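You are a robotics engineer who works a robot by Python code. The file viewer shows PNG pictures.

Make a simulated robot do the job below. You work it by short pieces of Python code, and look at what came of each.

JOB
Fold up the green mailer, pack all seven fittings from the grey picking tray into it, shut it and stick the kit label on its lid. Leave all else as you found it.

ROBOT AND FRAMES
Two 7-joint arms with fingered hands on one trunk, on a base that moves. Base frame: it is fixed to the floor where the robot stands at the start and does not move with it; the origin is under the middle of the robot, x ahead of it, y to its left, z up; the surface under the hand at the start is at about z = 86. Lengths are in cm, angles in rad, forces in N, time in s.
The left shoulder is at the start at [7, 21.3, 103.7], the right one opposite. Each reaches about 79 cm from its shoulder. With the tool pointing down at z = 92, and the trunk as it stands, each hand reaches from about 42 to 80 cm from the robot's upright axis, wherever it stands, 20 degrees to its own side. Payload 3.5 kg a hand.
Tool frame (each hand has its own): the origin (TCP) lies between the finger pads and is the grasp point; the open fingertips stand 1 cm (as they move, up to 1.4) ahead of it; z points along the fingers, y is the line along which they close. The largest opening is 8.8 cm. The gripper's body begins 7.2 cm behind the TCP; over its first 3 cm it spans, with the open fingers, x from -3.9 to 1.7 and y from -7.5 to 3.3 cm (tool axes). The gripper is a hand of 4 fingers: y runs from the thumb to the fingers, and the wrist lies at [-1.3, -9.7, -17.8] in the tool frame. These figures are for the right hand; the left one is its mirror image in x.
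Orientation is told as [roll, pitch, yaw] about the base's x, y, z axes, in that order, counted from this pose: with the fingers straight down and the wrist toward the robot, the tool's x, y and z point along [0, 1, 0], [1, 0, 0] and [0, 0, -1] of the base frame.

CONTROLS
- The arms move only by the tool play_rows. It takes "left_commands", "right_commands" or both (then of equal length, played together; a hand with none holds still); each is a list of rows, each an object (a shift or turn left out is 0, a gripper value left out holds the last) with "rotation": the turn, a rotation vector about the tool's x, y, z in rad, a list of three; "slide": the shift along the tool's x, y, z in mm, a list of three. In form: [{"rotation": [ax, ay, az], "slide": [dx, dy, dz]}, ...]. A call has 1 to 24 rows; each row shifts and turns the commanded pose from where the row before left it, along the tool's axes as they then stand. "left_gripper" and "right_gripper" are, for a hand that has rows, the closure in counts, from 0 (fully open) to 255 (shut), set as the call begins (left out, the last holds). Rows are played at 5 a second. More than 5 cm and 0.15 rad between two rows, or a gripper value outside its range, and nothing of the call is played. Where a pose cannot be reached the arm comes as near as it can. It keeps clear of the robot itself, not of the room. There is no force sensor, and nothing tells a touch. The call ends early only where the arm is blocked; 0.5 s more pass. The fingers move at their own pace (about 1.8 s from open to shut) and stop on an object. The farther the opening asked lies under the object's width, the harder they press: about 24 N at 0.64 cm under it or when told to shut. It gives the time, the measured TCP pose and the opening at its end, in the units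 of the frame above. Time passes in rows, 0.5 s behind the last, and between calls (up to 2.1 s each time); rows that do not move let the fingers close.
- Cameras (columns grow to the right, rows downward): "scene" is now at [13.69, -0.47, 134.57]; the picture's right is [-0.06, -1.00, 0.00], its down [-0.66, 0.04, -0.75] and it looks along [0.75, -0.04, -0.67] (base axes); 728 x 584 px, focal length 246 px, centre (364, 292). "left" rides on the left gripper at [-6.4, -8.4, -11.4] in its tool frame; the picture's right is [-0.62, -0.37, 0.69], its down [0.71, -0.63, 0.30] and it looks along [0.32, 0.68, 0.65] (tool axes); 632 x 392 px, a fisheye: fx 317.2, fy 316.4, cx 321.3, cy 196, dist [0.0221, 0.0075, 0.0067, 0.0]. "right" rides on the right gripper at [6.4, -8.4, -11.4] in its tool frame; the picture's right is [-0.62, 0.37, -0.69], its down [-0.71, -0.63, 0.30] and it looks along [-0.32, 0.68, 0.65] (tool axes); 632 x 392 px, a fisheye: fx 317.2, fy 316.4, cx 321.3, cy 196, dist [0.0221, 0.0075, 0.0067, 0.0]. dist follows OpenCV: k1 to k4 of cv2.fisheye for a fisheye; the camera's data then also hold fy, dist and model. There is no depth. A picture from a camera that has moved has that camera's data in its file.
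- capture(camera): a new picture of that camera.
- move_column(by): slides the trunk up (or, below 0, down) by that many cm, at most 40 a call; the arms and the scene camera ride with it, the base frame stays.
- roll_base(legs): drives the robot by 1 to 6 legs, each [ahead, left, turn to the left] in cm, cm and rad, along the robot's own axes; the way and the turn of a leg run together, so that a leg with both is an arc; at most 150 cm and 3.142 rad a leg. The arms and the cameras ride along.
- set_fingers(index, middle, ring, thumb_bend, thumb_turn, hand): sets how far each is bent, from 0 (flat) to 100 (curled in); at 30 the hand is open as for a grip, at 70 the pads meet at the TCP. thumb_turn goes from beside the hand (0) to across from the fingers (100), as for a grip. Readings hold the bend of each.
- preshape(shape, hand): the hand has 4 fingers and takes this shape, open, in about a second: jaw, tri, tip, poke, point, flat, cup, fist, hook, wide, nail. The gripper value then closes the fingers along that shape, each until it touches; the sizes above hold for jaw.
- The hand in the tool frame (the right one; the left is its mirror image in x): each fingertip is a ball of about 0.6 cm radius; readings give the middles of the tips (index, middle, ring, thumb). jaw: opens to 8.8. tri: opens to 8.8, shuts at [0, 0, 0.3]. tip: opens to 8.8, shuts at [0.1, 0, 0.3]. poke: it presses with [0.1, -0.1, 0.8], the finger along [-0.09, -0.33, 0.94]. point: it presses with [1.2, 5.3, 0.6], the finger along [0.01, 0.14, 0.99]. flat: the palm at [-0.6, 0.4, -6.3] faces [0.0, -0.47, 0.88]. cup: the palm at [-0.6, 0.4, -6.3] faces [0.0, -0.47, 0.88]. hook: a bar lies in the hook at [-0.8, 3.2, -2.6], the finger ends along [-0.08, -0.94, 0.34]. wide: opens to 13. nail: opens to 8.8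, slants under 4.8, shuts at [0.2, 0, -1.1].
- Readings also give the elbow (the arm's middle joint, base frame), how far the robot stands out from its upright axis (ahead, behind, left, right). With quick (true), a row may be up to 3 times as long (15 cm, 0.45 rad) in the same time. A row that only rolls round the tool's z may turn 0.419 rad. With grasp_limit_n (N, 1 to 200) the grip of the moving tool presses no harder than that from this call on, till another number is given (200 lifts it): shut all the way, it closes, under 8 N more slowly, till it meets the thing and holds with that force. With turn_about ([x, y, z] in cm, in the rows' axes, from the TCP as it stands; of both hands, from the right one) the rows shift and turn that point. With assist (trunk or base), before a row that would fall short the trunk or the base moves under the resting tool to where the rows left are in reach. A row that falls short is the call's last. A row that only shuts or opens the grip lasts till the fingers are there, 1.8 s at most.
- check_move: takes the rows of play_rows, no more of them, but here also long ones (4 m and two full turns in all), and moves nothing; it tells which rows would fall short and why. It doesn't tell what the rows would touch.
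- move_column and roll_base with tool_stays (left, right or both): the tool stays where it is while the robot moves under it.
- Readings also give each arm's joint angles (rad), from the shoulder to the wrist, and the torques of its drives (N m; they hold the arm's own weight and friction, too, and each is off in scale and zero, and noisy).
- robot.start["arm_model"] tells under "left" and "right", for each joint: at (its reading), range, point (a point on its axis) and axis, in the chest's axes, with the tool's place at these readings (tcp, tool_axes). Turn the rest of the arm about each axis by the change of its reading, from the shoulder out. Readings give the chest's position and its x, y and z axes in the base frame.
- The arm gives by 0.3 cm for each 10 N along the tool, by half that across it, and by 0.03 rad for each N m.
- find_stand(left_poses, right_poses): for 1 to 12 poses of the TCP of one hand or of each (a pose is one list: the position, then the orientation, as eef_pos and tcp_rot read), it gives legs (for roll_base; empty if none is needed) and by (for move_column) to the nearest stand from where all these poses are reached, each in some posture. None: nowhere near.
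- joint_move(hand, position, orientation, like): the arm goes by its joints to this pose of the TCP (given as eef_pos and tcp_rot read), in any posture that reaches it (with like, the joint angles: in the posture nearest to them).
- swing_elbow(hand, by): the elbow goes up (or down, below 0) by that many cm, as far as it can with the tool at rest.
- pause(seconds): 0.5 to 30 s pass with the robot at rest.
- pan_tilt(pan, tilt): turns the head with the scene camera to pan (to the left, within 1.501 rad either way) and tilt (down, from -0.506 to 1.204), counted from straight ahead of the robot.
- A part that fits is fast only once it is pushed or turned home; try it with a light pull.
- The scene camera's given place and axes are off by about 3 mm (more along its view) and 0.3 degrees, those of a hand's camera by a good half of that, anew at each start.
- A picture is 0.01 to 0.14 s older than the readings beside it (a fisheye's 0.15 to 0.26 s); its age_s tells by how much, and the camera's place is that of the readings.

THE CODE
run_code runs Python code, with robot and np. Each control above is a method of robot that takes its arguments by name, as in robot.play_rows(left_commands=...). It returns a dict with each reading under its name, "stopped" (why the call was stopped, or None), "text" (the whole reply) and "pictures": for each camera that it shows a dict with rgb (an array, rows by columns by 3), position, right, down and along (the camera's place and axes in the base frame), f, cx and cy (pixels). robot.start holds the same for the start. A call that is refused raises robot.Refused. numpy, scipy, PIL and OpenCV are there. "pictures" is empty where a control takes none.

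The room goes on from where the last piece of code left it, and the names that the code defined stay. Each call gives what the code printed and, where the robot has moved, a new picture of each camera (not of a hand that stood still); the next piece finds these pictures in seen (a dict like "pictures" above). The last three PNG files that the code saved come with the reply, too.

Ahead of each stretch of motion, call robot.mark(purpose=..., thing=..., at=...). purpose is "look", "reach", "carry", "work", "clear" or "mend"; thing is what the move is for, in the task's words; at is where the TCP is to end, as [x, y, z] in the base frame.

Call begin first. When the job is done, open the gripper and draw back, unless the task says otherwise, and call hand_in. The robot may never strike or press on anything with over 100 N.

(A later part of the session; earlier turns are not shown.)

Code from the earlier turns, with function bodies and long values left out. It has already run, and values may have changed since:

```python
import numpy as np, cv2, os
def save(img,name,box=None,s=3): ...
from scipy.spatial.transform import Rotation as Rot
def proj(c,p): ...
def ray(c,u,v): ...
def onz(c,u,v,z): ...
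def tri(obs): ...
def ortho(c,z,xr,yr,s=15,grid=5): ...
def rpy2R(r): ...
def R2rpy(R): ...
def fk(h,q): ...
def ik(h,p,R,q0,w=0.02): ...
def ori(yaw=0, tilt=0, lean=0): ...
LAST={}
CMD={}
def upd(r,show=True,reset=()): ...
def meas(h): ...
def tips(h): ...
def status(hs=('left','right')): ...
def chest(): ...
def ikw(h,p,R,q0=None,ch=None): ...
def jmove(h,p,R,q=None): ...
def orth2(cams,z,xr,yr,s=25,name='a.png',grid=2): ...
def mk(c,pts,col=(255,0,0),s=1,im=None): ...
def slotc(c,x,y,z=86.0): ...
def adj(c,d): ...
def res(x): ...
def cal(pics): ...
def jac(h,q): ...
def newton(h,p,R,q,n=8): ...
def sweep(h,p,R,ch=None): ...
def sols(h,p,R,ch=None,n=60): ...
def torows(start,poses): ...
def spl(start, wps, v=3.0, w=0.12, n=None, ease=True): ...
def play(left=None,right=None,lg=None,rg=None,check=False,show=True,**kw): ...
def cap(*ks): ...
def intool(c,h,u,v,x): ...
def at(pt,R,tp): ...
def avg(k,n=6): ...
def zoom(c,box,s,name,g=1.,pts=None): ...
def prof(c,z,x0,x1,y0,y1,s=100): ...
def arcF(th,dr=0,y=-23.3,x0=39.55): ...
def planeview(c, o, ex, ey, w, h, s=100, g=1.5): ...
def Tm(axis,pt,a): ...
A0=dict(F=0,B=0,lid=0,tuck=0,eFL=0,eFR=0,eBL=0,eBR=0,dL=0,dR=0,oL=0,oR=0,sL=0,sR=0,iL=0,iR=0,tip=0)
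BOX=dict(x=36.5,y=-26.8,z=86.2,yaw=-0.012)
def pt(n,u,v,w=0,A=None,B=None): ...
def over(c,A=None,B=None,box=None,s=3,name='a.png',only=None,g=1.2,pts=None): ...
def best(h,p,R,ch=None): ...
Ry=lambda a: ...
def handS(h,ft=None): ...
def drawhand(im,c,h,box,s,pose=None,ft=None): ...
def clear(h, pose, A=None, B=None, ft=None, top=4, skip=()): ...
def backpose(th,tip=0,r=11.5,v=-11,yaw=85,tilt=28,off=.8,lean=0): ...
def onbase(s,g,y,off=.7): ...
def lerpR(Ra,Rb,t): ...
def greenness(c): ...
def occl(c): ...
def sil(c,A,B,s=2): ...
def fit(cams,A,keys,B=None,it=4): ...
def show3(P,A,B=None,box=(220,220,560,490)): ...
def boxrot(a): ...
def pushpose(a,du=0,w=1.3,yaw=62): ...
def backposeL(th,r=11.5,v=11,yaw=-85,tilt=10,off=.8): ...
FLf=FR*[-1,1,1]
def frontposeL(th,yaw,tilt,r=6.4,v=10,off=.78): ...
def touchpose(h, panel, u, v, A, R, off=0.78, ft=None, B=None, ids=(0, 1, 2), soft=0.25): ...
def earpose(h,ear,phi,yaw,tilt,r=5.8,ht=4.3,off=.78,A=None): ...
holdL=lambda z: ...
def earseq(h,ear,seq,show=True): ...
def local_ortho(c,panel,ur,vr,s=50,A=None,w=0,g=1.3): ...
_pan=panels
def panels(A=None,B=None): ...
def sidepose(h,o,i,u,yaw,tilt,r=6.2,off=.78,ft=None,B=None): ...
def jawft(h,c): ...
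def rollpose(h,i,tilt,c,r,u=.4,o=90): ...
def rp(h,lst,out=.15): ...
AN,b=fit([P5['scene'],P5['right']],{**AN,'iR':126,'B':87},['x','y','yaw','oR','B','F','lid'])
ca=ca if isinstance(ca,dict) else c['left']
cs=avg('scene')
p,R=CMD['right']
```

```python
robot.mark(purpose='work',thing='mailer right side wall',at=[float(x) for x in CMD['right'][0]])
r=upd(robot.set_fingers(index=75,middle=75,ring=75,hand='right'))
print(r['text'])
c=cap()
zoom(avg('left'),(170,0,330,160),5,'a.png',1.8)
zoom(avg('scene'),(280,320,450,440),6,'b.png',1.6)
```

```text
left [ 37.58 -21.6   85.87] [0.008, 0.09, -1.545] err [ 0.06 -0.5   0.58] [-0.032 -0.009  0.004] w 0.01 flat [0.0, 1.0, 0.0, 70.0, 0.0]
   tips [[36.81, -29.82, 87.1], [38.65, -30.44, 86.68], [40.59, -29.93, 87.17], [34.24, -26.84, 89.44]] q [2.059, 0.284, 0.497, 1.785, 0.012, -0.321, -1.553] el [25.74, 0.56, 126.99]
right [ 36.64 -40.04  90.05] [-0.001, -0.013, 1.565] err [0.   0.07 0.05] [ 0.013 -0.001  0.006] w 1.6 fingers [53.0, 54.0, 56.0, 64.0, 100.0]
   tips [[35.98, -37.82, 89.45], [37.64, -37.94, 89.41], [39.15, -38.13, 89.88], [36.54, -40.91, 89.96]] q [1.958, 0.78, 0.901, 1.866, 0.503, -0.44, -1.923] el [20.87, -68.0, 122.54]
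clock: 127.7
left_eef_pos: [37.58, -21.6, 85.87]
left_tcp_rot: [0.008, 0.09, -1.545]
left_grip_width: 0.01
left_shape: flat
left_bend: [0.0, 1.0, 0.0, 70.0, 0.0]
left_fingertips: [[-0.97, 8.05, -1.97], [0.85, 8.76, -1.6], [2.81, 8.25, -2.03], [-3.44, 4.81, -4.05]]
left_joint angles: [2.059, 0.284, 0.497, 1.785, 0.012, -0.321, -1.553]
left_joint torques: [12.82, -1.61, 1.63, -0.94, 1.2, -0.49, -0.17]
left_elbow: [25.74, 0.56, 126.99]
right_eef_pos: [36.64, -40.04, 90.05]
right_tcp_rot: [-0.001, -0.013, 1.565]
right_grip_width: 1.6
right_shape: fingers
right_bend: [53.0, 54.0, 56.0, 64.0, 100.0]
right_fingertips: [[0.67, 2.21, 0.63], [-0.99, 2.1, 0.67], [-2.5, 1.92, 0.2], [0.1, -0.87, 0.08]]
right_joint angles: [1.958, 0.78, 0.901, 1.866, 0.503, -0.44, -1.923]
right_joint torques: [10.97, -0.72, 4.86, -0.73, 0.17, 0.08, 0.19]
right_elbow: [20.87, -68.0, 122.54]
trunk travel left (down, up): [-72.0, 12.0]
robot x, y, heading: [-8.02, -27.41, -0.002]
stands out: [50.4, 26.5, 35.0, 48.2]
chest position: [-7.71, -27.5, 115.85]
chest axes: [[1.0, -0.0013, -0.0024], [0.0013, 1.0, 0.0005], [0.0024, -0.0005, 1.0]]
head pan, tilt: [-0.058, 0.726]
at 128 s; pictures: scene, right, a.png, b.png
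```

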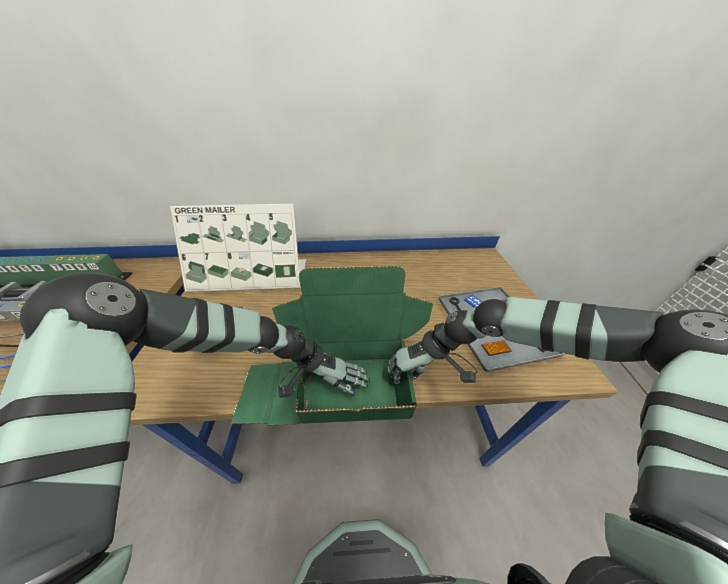

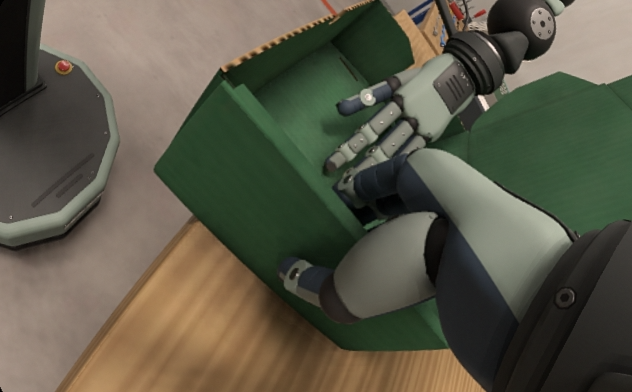

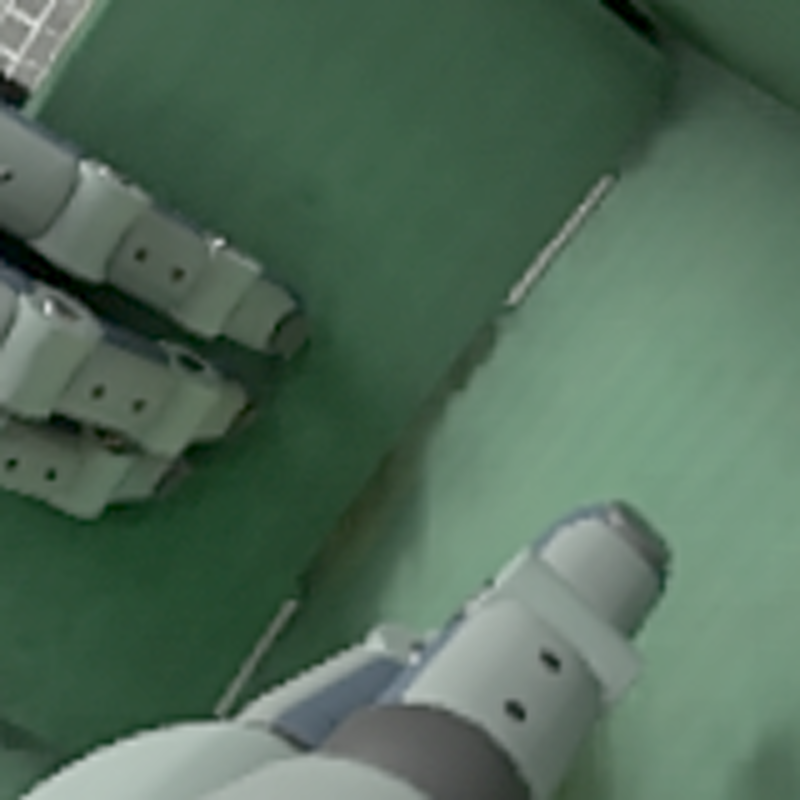

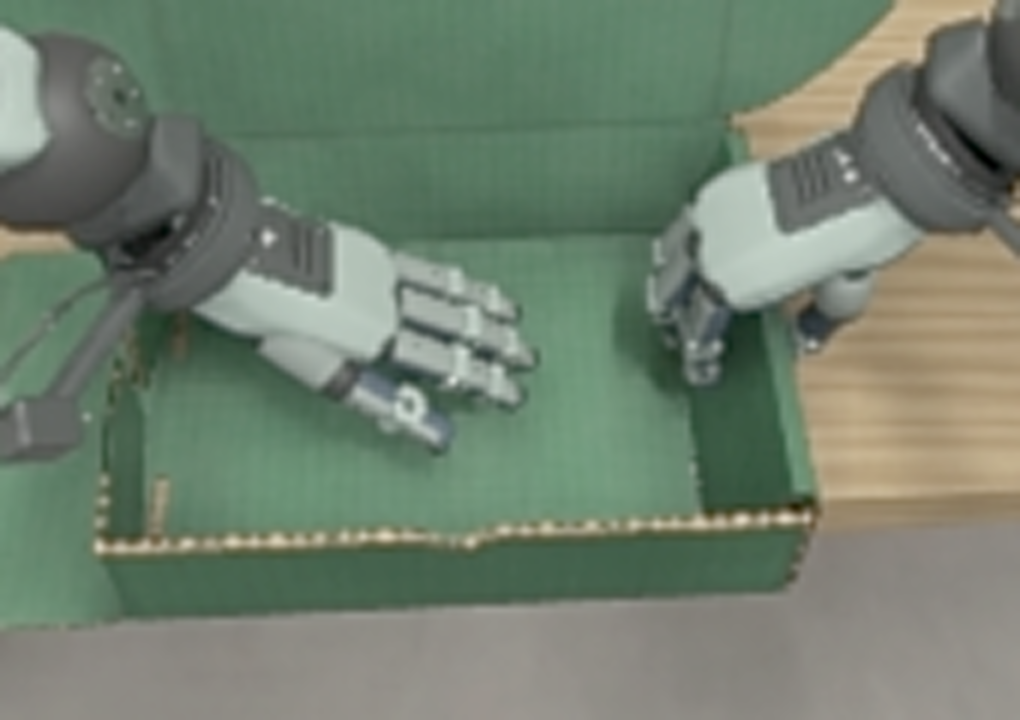

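```python
p,R=CMD['right'];yw=90+np.degrees(BOX['yaw'])
robot.mark(purpose='work',thing='mailer right side wall',at=[float(x) for x in p])
P=[(p+[0,-.1*k/4,0],ori(yw,3*k)) for k in (1,2,3,4,4,4)]
r=play(right=P)
print(LAST['right_fingertips'],LAST['right_joint torques'])
c=cap()
zoom(avg('left'),(170,0,330,160),5,'a.png',1.8)
zoom(avg('scene'),(280,320,450,440),6,'b.png',1.6)
```

```text
["right joints allow a turn about the tool's z of: [5.411, -2.094]"]
right [ 36.55 -40.27  89.93] [-0.002, -0.208, 1.56] err [-0.09 -0.06 -0.07] [-0.001 -0.002  0.001] w 1.48 fingers [52.0, 54.0, 55.0, 64.0, 100.0]
   tips [[35.91, -37.97, 89.77], [37.63, -38.05, 89.79], [39.1, -38.21, 90.06], [36.42, -40.92, 89.78]] q [1.873, 0.899, 0.908, 1.843, 0.351, -0.531, -1.993] el [18.67, -70.7, 120.21]
[[0.67, 2.21, 0.63], [-1.05, 2.15, 0.6], [-2.53, 2.07, 0.31], [0.12, -0.67, 0.01]] [12.19, -1.6, 7.55, 0.68, -1.25, -0.38, 0.23]
at 130 s; pictures: scene, right, a.png, b.png
```

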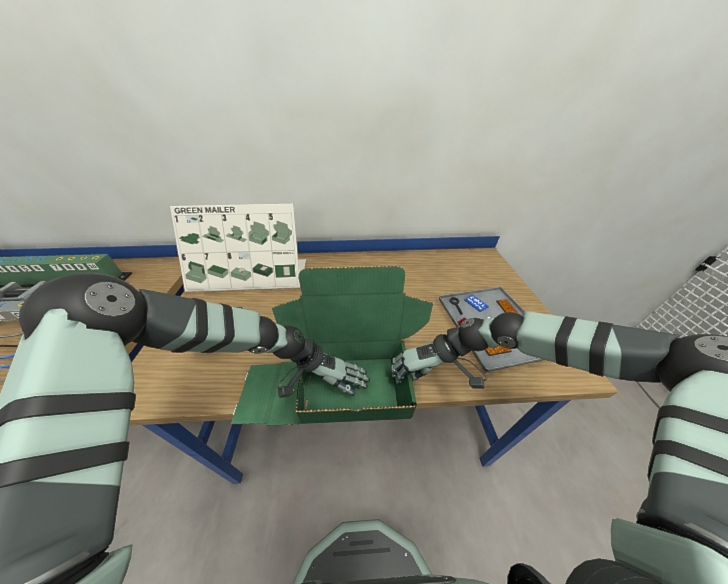

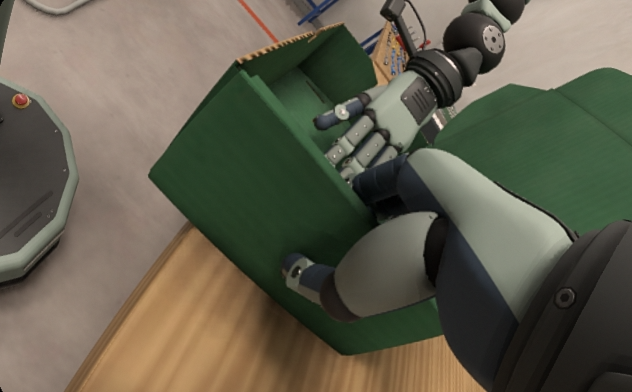

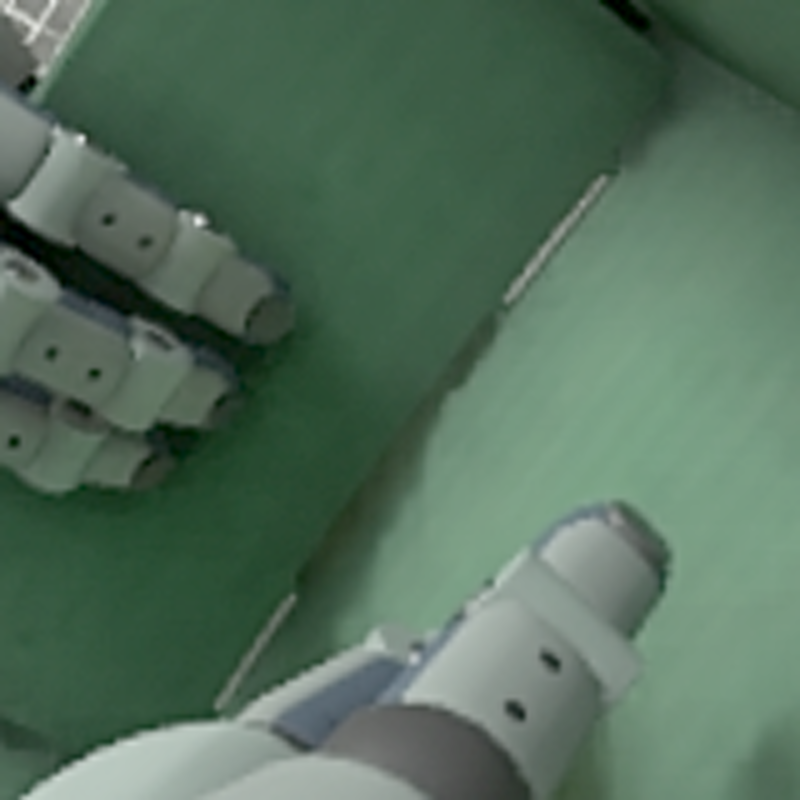

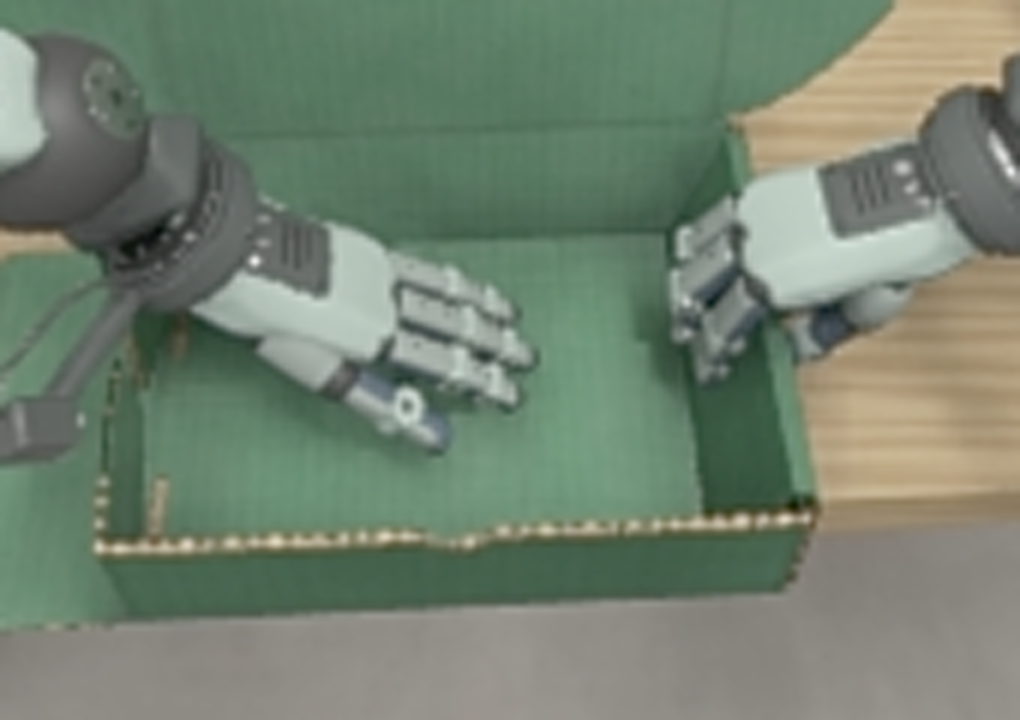

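```python
A={**AN,'iR':166,'oR':90}
ftL=np.array(FLf);print(ftL)
for tl in (-7,0,5,8):
    R=ori(-90+np.degrees(BOX['yaw']),tl)
    for y in (-37.3,-39.3):
        ps=at([37.9,y,87.05],R,ftL[1])
        W=ps[0]+ftL@R.T
        nL,CL,rL=handS('left',ftL);nR,CR,rR=handS('right');pR,RR=meas('right')
        d=np.linalg.norm((ps[0]+CL@R.T)[:,None]-(pR+[0,y+37.3,0]+CR@RR.T)[None],axis=2)-rL[:,None]-rR[None]
        print(tl,y,W.round(1).tolist(),clear('left',ps,A,ft=ftL,top=7,skip=('iR',)),'hands',d.min().round(1))
print(CMD['left'][0])
```

```text
[[-0.92  7.96 -2.13]
 [ 0.85  8.9  -1.66]
 [ 2.77  8.21 -2.02]
 [-3.41  4.63 -4.01]]
-7 -37.3 [[36.1, -36.4, 87.6], [37.9, -37.3, 87.0], [39.8, -36.7, 87.5], [33.7, -33.3, 89.9]] middle_tip/base+:0.2 middle_tip/table:0.4 ring_tip/base+:0.7 index_tip/base+:0.8 middle/base+:1.0 ring/base+:1.4 index/base+:1.6 hands 1.3
-7 -39.3 [[36.1, -38.4, 87.6], [37.9, -39.3, 87.0], [39.8, -38.7, 87.5], [33.7, -35.3, 89.9]] middle_tip/base+:0.2 middle_tip/eBR+:0.3 middle_tip/oR+:0.4 middle_tip/table:0.4 ring_tip/base+:0.7 index_tip/base+:0.8 ring_tip/eBR+:0.9 hands 1.3
0 -37.3 [[36.1, -36.3, 87.5], [37.9, -37.3, 87.0], [39.8, -36.6, 87.4], [33.7, -33.0, 89.4]] middle_tip/base+:0.2 middle_tip/table:0.4 ring_tip/base+:0.6 index_tip/base+:0.7 middle/base+:0.9 ring/base+:1.2 index/base+:1.4 hands 1.4
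0 -39.3 [[36.1, -38.3, 87.5], [37.9, -39.3, 87.0], [39.8, -38.6, 87.4], [33.7, -35.0, 89.4]] middle_tip/base+:0.2 middle_tip/eBR+:0.3 middle_tip/oR+:0.4 middle_tip/table:0.4 ring_tip/base+:0.6 index_tip/base+:0.7 middle/base+:0.9 hands 1.4
5 -37.3 [[36.1, -36.3, 87.4], [37.9, -37.3, 87.0], [39.8, -36.6, 87.3], [33.7, -32.8, 89.0]] middle_tip/base+:0.2 middle_tip/table:0.4 ring_tip/base+:0.5 index_tip/base+:0.6 cam/F+:0.7 middle/base+:0.8 ring/base+:1.1 hands 1.5
5 -39.3 [[36.1, -38.3, 87.4], [37.9, -39.3, 87.0], [39.8, -38.6, 87.3], [33.7, -34.8, 89.0]] middle_tip/base+:0.2 middle_tip/eBR+:0.3 middle_tip/oR+:0.4 middle_tip/table:0.4 ring_tip/base+:0.5 index_tip/base+:0.6 cam/F+:0.7 hands 1.5
8 -37.3 [[36.1, -36.3, 87.4], [37.9, -37.3, 87.0], [39.8, -36.6, 87.3], [33.7, -32.7, 88.8]] cam/F+:0.1 middle_tip/base+:0.2 middle_tip/table:0.4 ring_tip/base+:0.5 index_tip/base+:0.6 middle/base+:0.7 ring/base+:1.0 hands 1.5
8 -39.3 [[36.1, -38.3, 87.4], [37.9, -39.3, 87.0], [39.8, -38.6, 87.3], [33.7, -34.7, 88.8]] cam/F+:0.1 middle_tip/base+:0.2 middle_tip/eBR+:0.3 middle_tip/oR+:0.4 middle_tip/table:0.4 ring_tip/base+:0.5 index_tip/base+:0.6 hands 1.5
[ 37.52454162 -21.10065674  85.28701054]
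at 130 s; pictures: none, as the robot has not moved
```

```python
R=ori(-90+np.degrees(BOX['yaw']),0)
lp=lambda y,z=87.05: at([37.7,y,z],R,ftL[1])
robot.mark(purpose='work',thing='mailer right side wall',at=[float(x) for x in lp(-38.6)[0]])
P=spl(CMD['left'],[at([38.5,-31.3,87.3],ori(-89.5,-5),ftL[1]),lp(-36.8)],v=1.8)+[lp(-37.4),lp(-38.0),lp(-38.6),lp(-38.6)]
r=play(left=P);status(('right',))
print(LAST['left_fingertips'],LAST['left_joint torques'])
c=cap()
zoom(avg('left'),(130,0,430,220),3.5,'a.png',1.8)
zoom(avg('scene'),(280,320,450,440),6,'b.png',1.6)
```

```text
["left joints allow a turn about the tool's z of: [1.745, -2.269]"]
left [ 36.91 -29.5   85.44] [0.004, -0.011, -1.582] err [-0.05  0.19  0.05] [-0.011 -0.004  0.001] w 0.01 flat [0.0, 5.0, 0.0, 70.0, 0.0]
   tips [[35.84, -37.52, 87.49], [37.61, -37.87, 86.73], [39.62, -37.76, 87.57], [33.4, -34.23, 89.53]] q [1.958, 0.185, 0.62, 1.712, -0.021, -0.278, -1.496] el [26.93, -2.58, 124.71]
right [ 36.5  -40.48  90.01] [-0.001, -0.209, 1.556] err [-0.14 -0.27  0.01] [-0.    -0.001 -0.003] w 1.21 fingers [53.0, 56.0, 59.0, 64.0, 100.0]
   tips [[35.76, -38.5, 89.71], [37.63, -38.72, 89.55], [39.0, -38.85, 90.13], [36.37, -41.13, 89.86]] q [1.88, 0.904, 0.908, 1.843, 0.356, -0.538, -1.991] el [18.65, -70.3, 120.09]
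[[-0.97, 8.05, -1.97], [0.8, 8.38, -1.19], [2.81, 8.25, -2.03], [-3.44, 4.81, -4.05]] [16.27, -3.3, 7.45, -2.12, -1.83, 0.24, 0.11]
at 133 s; pictures: scene, right, left, a.png, b.png
```

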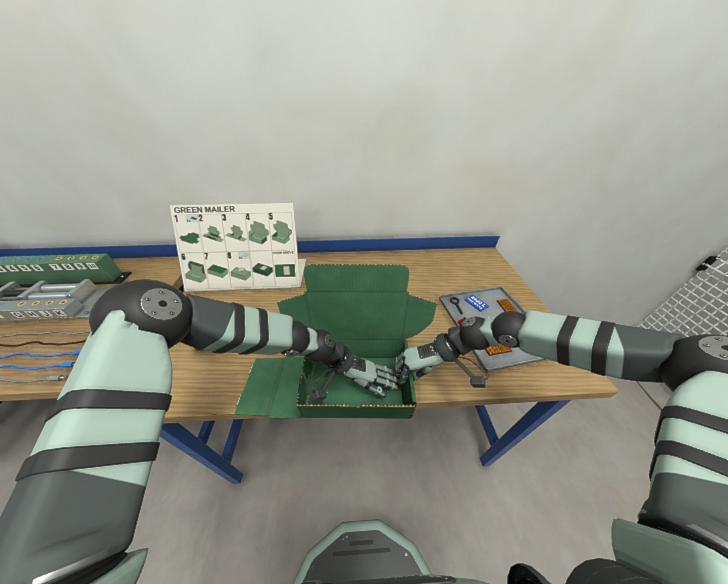

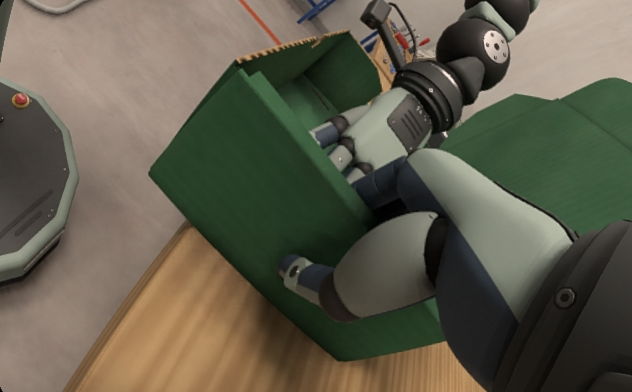

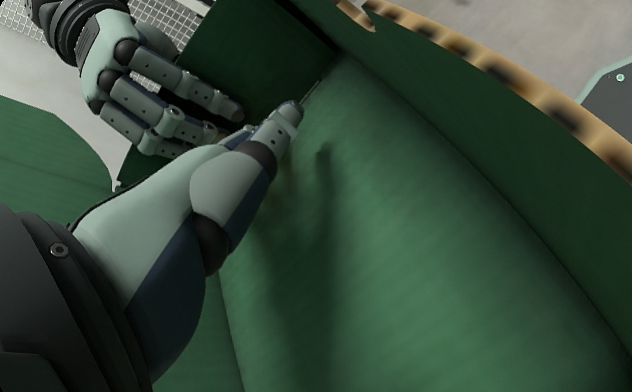

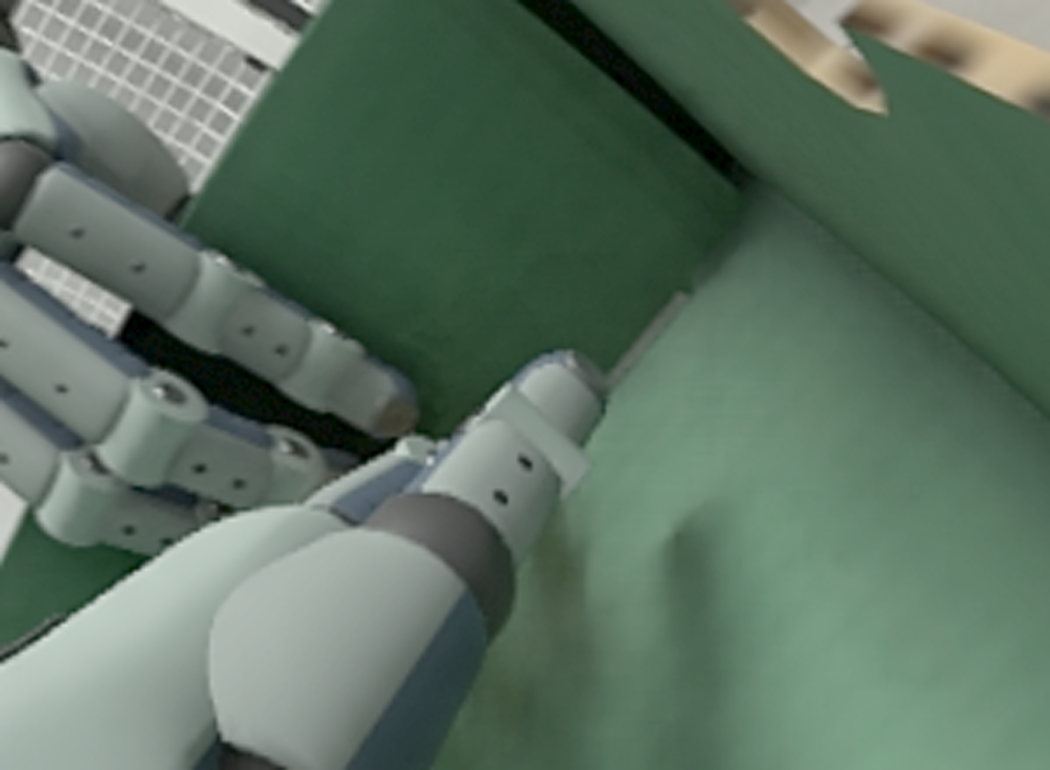

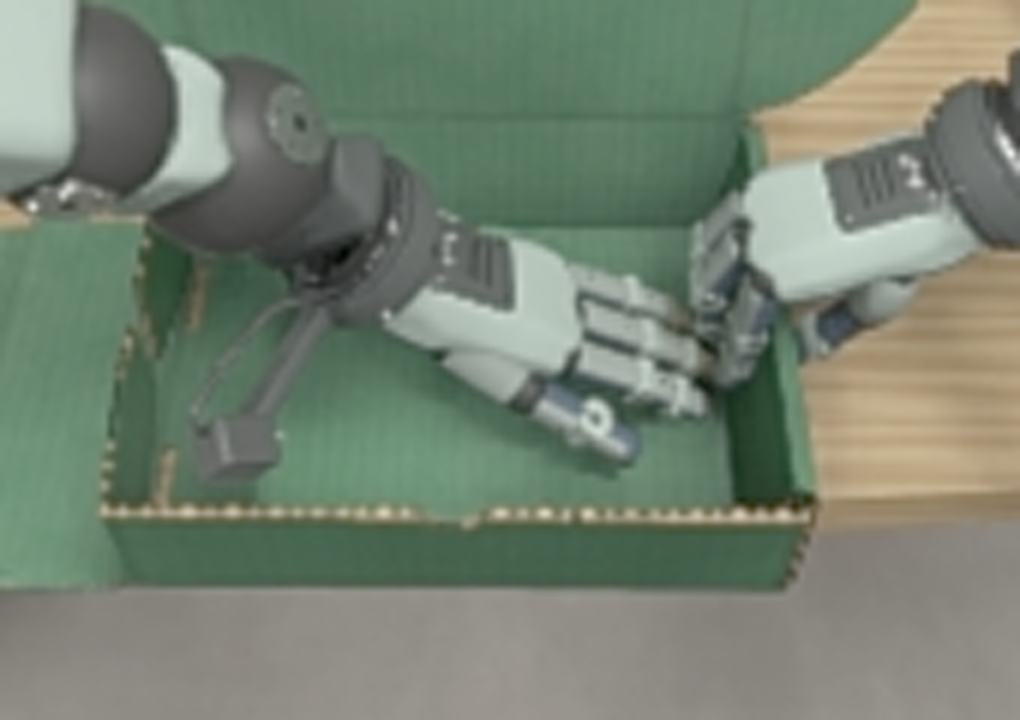

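```python
cs=avg('scene')
A,B=fit([cs],{**AN,'iR':172},['x','y','yaw','B','F'])
over(cs,A,B,box=(220,220,560,490),s=3.2,name='a.png')
cl=avg('left')
for px in [(130+685/3.5,293/3.5),(130+612/3.5,385/3.5)]: 
    q=onz(cl,px[0]-.5,px[1]-.5,86.3);print(q,(np.linalg.inv(panels(A,B)['base'][0])@np.r_[q,1])[:2])
```

```text
{'x': 37.74, 'y': -27.98, 'yaw': -0.063, 'B': 87.6, 'F': 92.8}
[ 31.23635015 -37.83327986  86.3       ] [ -5.87166102 -10.24981661]
[ 33.32301808 -37.83914693  86.3       ] [ -3.78880169 -10.1236639 ]
at 133 s; pictures: a.png
```

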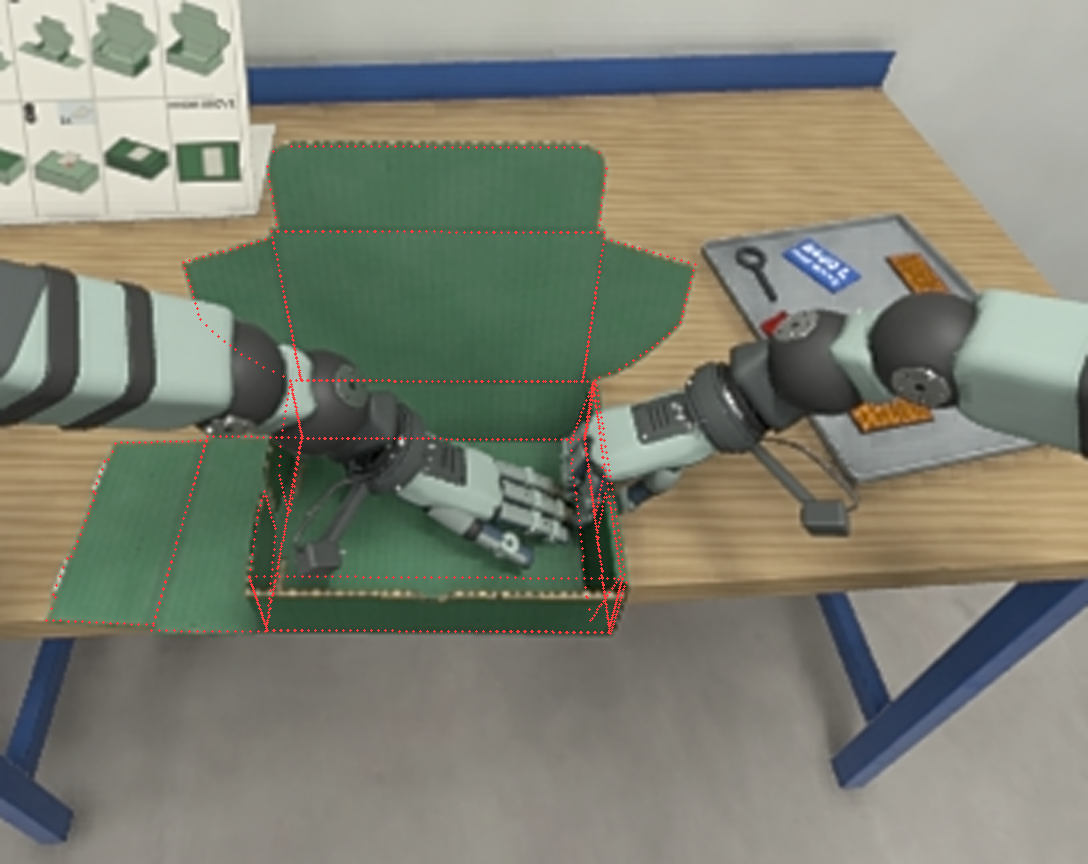

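```python
BOX.update(B);AN.update(B=87.5)
R=ori(-90.7,0)
lp=lambda x,y,z=87.05: at([x,y,z],R,ftL[1])
robot.mark(purpose='work',thing='mailer right side wall',at=[float(x) for x in lp(36.8,-40.2)[0]])
r=play(left=[lp(37.4,-39.0),lp(37.1,-39.5),lp(36.9,-39.9),lp(36.8,-40.2),lp(36.8,-40.2)]);status(('right',))
print(LAST['left_fingertips'],LAST['left_joint torques'])
cs=avg('scene');cl=avg('left')
A,B=fit([cs],{**AN,'iR':178},['x','y','yaw','B'])
zoom(cl,(130,0,430,220),3.5,'a.png',1.8)
zoom(cs,(280,320,450,440),6,'b.png',1.6)
```

```text
["left joints allow a turn about the tool's z of: [1.745, -2.094]"]
left [ 36.33 -30.88  85.38] [0.006, -0.007, -1.563] err [ 0.27  0.41 -0.01] [-0.007 -0.006  0.02 ] w 0.01 flat [0.0, 1.0, 0.0, 70.0, 0.0]
   tips [[35.41, -38.92, 87.4], [37.33, -39.61, 86.84], [39.19, -39.09, 87.48], [32.9, -35.69, 89.44]] q [1.958, 0.154, 0.639, 1.723, -0.005, -0.236, -1.457] el [27.03, -3.03, 124.81]
right [ 36.59 -40.67  89.9 ] [0.002, -0.198, 1.555] err [-0.05 -0.46 -0.1 ] [-0.011  0.002 -0.003] w 0.5 fingers [60.0, 62.0, 65.0, 64.0, 100.0]
   tips [[35.8, -39.47, 89.53], [37.69, -39.73, 89.2], [39.18, -39.78, 89.7], [36.36, -41.5, 89.76]] q [1.887, 0.906, 0.904, 1.847, 0.367, -0.532, -1.99] el [18.55, -70.57, 120.03]
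[[-0.97, 8.05, -1.97], [0.94, 8.75, -1.39], [2.81, 8.25, -2.03], [-3.44, 4.81, -4.05]] [14.87, -5.73, 10.16, 0.16, -3.22, -0.47, -0.17]
{'x': 37.69, 'y': -28.14, 'yaw': -0.074, 'B': 87.6}
at 134 s; pictures: scene, right, left, a.png, b.png
```

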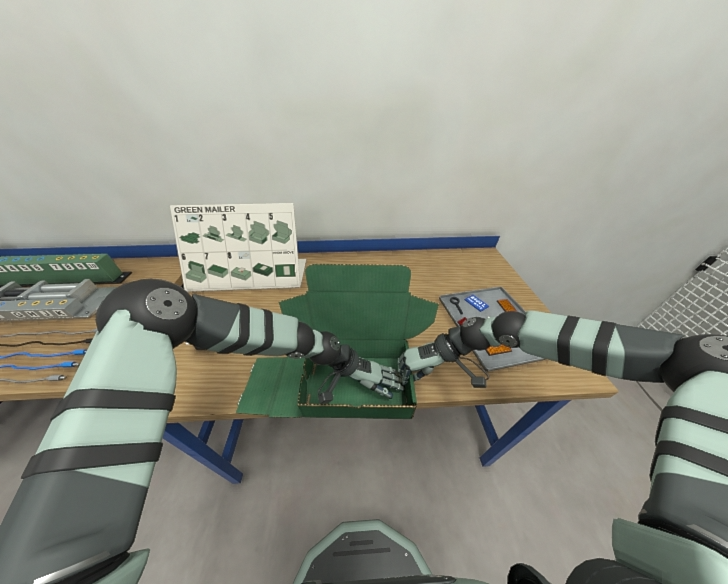

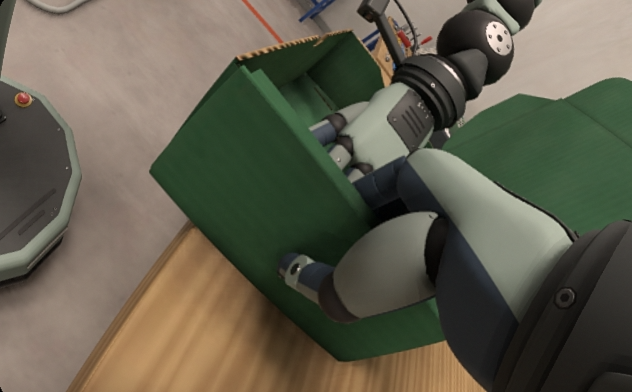

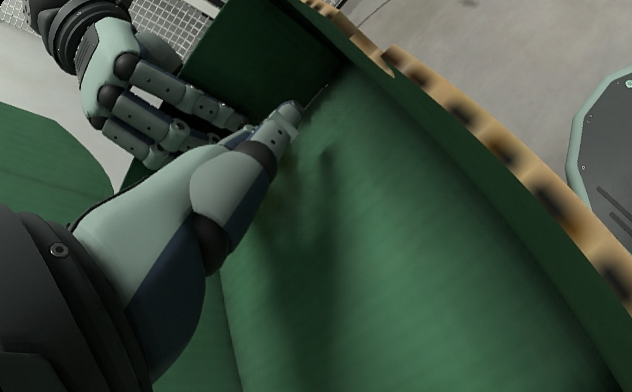

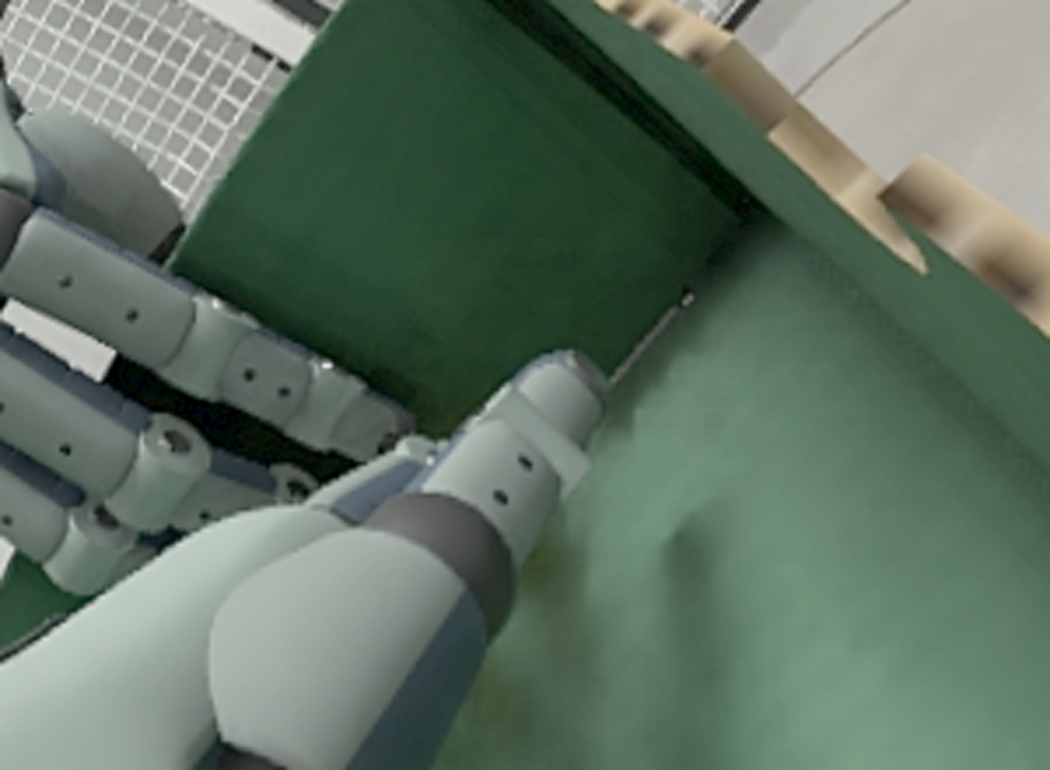

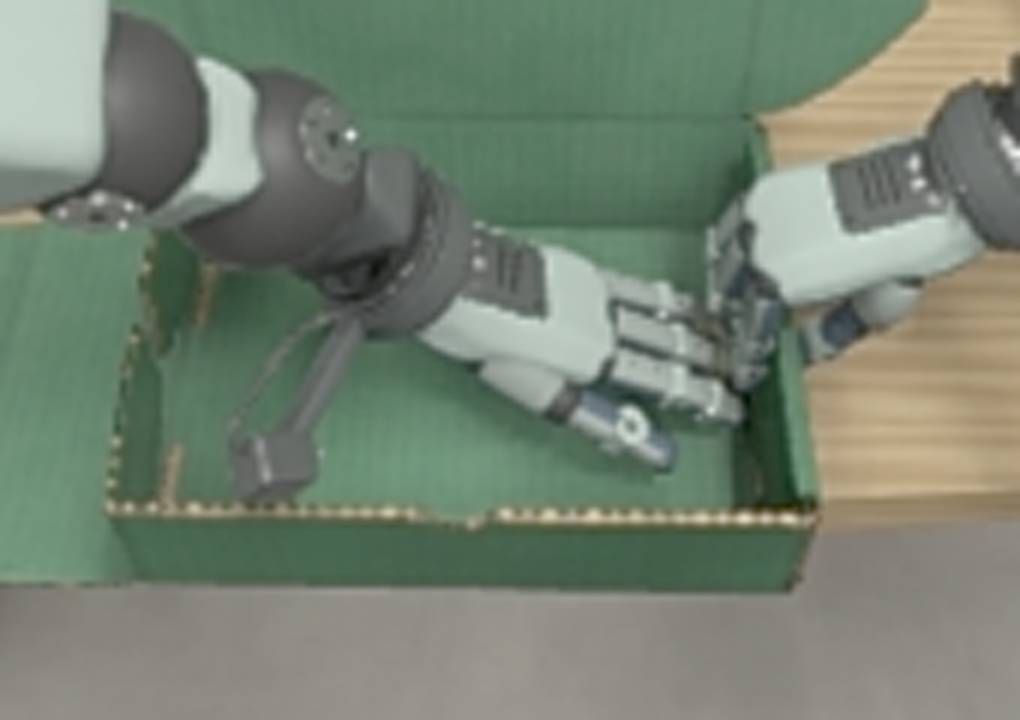

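```python
BOX.update(B);AN.update(iR=180,oR=90)
pR,RR=CMD['right'];dy=.10
piv=np.array([36.6,-40.2,0])
def yawB(B,a,piv):
    q=Rot.from_euler('z',a).apply(np.array([B['x'],B['y'],0])-piv)+piv;return {**B,'x':q[0],'y':q[1],'yaw':B['yaw']+a}
B2=yawB({**BOX,'y':BOX['y']+.4},dy,piv);print(B2,pt('iL',-7.6,29.05,0,AN,B2))
W=[at([37.7,-37.6,88.6],ori(-90,0),ftL[1]),at([37.6,-30,97],ori(-88,6),ftL[1]),at([34,-14,98.5],ori(-82,20),ftL[1]),at([29,1.5,91.5],ori(-76,33),ftL[1]),at([27.8,4.5,84.6],ori(-74,38),ftL[1])]
PL=spl(CMD['left'],W,v=4.2,w=.13);print(len(PL))
PR=[CMD['right']]*3+spl(CMD['right'],[(pR,Rot.from_euler('z',dy).as_matrix()@RR)],n=7)
for k,ps in enumerate(PL): print(k,ps[0].round(1),clear('left',ps,AN,BOX if k<5 else B2,ft=ftL,top=3))
play(left=PL,right=PR,check=True)
```

```text
{'x': np.float64(36.439133323628525), 'y': np.float64(-27.696726713867292), 'z': 86.2, 'yaw': np.float64(0.026402807296104294)} [28.07486974  1.14251035 86.2       ]
16
0 [ 36.8 -29.   86.7] middle_tip/base+:1.6 middle_tip/table:1.7 middle_tip/iR-:1.9
1 [ 36.8 -26.9  88.8] thumb_tip/F+:3.8 middle_tip/base+:3.9 middle_tip/iR-:4.0
2 [ 36.7 -24.9  91.7] thumb_tip/F+:4.0 thumb/F+:4.3 ring_tip/B+:5.6
3 [ 36.6 -22.7  94. ] thumb_tip/F+:5.2 thumb/F+:5.6 ring_tip/lid+:6.0
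4 [ 36.2 -19.8  94.4] thumb_tip/F+:5.4 thumb/F+:5.7 ring_tip/lid+:6.4
5 [ 35.4 -16.2  94.3] flange/dL+:5.3 thumb/eFL+:5.6 palm/dL+:5.7
6 [ 34.1 -12.2  94.2] thumb/eFL+:4.9 thumb_tip/eFL+:4.9 ring/eBL+:5.4
7 [32.7 -8.2 94. ] index_tip/eFL+:4.2 middle_tip/eFL+:4.5 middle/eFL+:4.6
8 [31.4 -4.5 93.6] middle_tip/eFL-:4.8 index_tip/eFL-:5.3 middle/eFL-:5.5
9 [30.  -0.7 92.2] middle_tip/eFL-:7.1 index_tip/eFL-:7.9 middle/eFL-:8.0
10 [28.7  2.7 90.2] index_tip/iL+:9.0 middle_tip/iL+:9.0 ring_tip/iL+:9.0
11 [27.6  5.4 88. ] index_tip/iL+:7.0 ring_tip/iL+:7.0 middle_tip/iL+:7.1
12 [26.7  7.3 85.7] index_tip/iL+:5.1 middle_tip/iL+:5.1 ring_tip/iL+:5.1
13 [26.1  8.6 83.4] middle_tip/iL+:3.3 index_tip/iL+:3.7 ring_tip/iL+:3.7
14 [25.7  9.5 80.7] middle_tip/iL+:2.2 ring_tip/iL+:3.0 middle/iL+:3.1
15 [25.3 10.  77.8] middle_tip/iL-:3.1 middle/iL-:4.0 ring_tip/iL-:4.0
every row is in reach
left fingertips at the last pose, as now bent (base frame): [[25.7, 4.8, 84.3], [27.9, 4.6, 84.2], [29.4, 5.9, 84.5], [22.4, 7.9, 83.9]]
right fingertips at the last pose, as now bent (base frame): [[35.7, -39.0, 89.5], [37.6, -39.1, 89.2], [39.1, -39.0, 89.8], [36.4, -41.0, 89.7]]
at 134 s; pictures: scene
```

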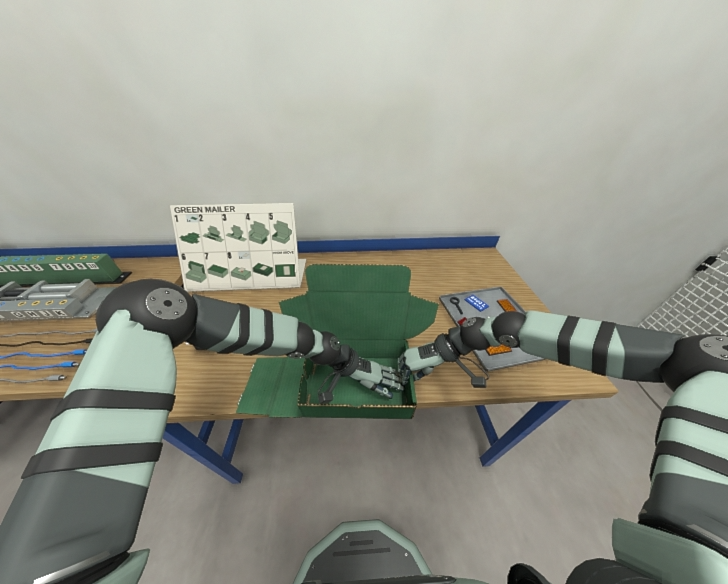

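```python
robot.mark(purpose='reach',thing='mailer left side wall',at=[float(x) for x in PL[-1][0]])
r=play(left=PL,right=PR)
cs=avg('scene')
A,B=fit([cs],AN,['x','y','yaw','B'],B=B2)
c=cap();show3(c,A,B)
```

```text
["left joints allow a turn about the tool's z of: [1.222, -5.934]", "right joints allow a turn about the tool's z of: [5.411, -1.92]"]
left [25.31 10.03 77.74] [-0.005, -0.664, -1.292] err [-0.02  0.01 -0.07] [-0.002  0.004 -0.004] w 0.01 flat [0.0, 0.0, 0.0, 70.0, 0.0]
   tips [[25.8, 4.84, 84.26], [27.83, 4.48, 84.83], [29.47, 5.75, 84.41], [22.38, 7.86, 83.91]] q [0.757, 1.311, 1.213, 1.175, -0.836, -1.267, -1.826] el [5.14, 21.94, 107.57]
right [ 36.79 -40.13  89.8 ] [0.005, -0.201, 1.654] err [ 0.15  0.08 -0.2 ] [-0.009  0.004 -0.003] w 0.5 fingers [58.0, 60.0, 65.0, 66.0, 100.0]
   tips [[35.85, -38.86, 89.46], [37.9, -38.98, 88.99], [39.29, -39.12, 89.56], [36.57, -40.74, 89.67]] q [1.885, 0.848, 0.892, 1.784, 0.365, -0.632, -2.049] el [19.7, -69.14, 120.54]
{'x': 37.74, 'y': -27.57, 'yaw': -0.101, 'B': 85.3}
at 139 s; pictures: scene, right, left, a.png, b.png
```

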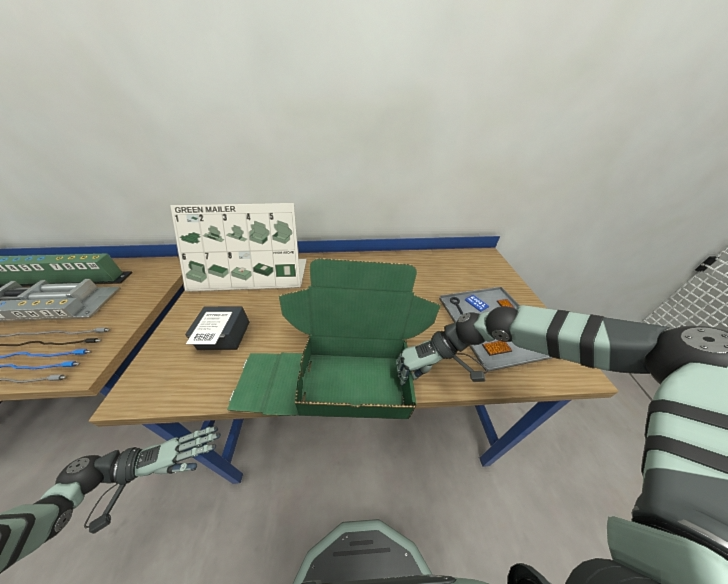

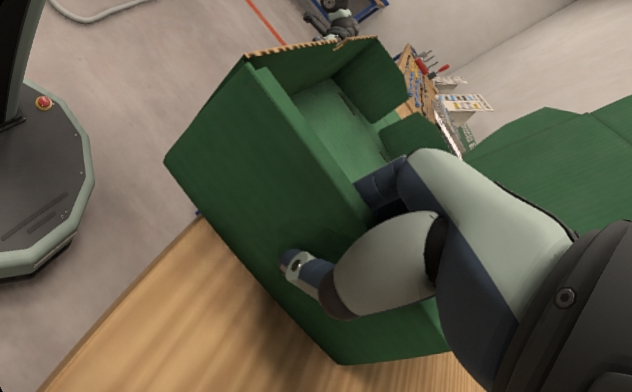

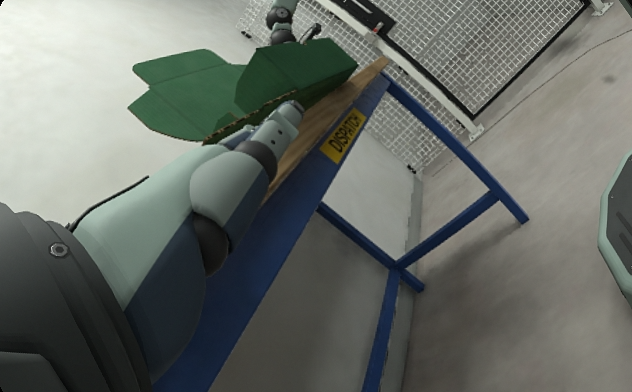

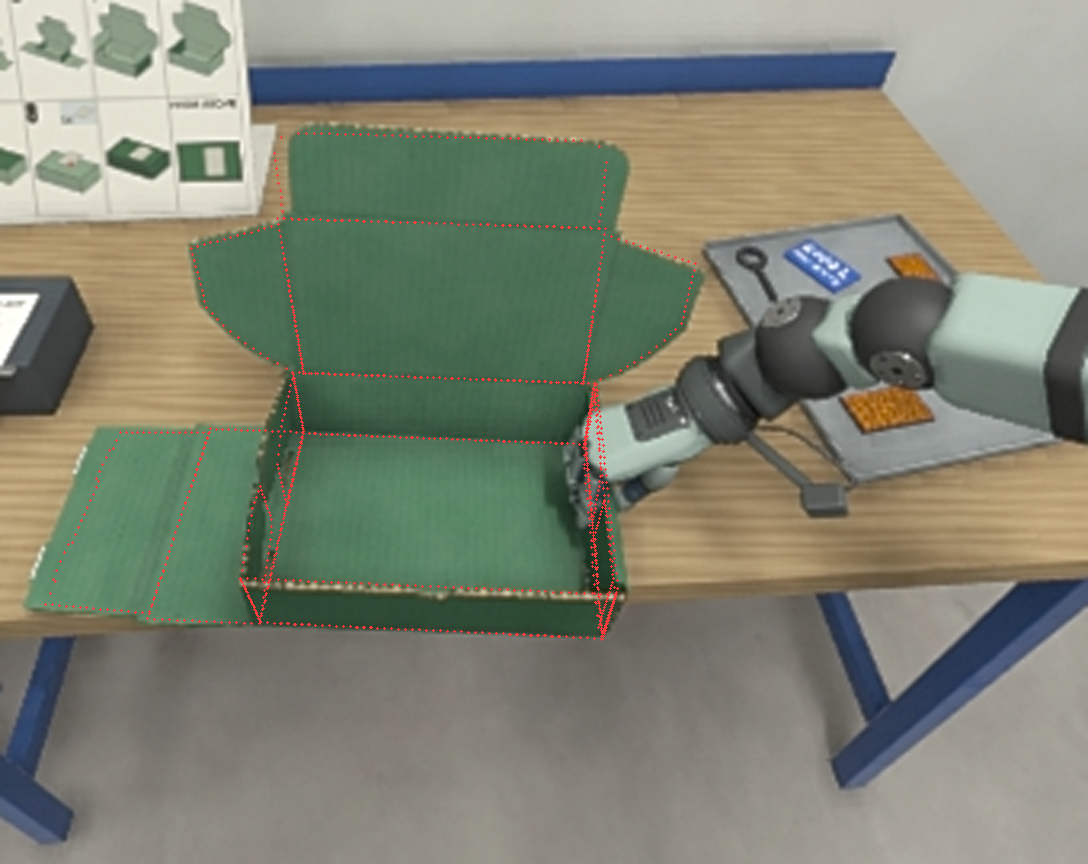

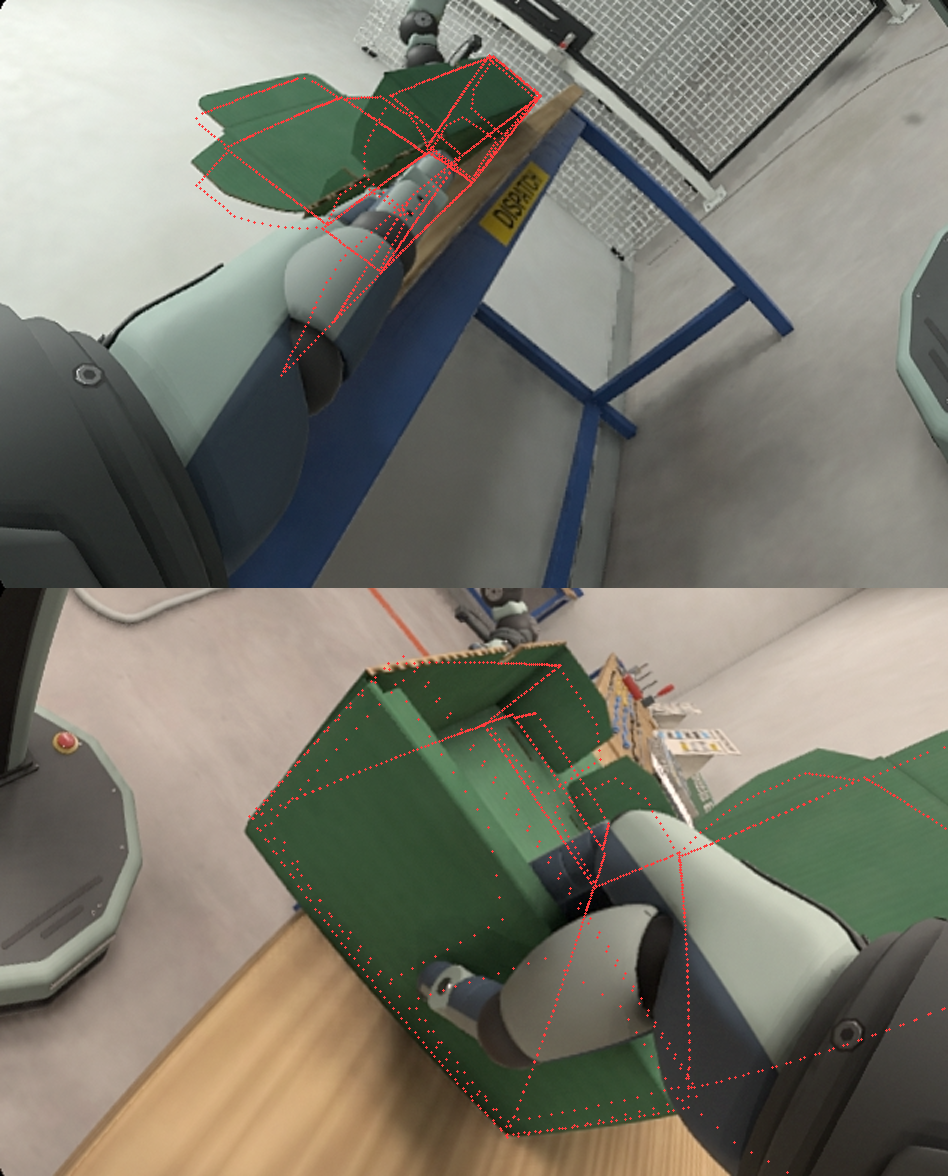

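```python
_pan0=_pan
A0['roll']=0;AN['roll']=0
def _pan(A=None,B=None):
    o=_pan0(A,B);r=(A or {}).get('roll',0)
    if r:
        T=o['base'][0];s=-1 if r>0 else 1
        M=T@Tm((1,0,0),(0,s*12.8,-.15),r)@np.linalg.inv(T)
        o={k:(M@v[0],v[1]@M[:3,:3].T+M[:3,3]) for k,v in o.items()}
    return o
cs=avg('scene')
A,B=fit([cs,c['left'],c['right']],{**AN,'roll':5},['x','y','yaw','roll','B','oL'],B=B2)
A,B=fit([cs,c['left'],c['right']],A,['x','y','yaw','roll','B','oL','F','iL'],B=B)
show3(c,A,B);print(pt('iL',-7.6,29.05,0,A,B),pt('base',-8.2,12.6,0,A,B))
```

```text
{'x': 37.45, 'y': -27.63, 'yaw': -0.057, 'roll': 3.2, 'B': 86.6, 'oL': 3.3}
{'x': 37.49, 'y': -27.62, 'yaw': -0.058, 'roll': 3.2, 'B': 86.7, 'oL': 1.3, 'F': 87.1, 'iL': 4.4}
[31.58221519  1.66490287 89.48596532] [ 30.03612262 -14.61366001  87.59954369]
at 139 s; pictures: a.png, b.png
```

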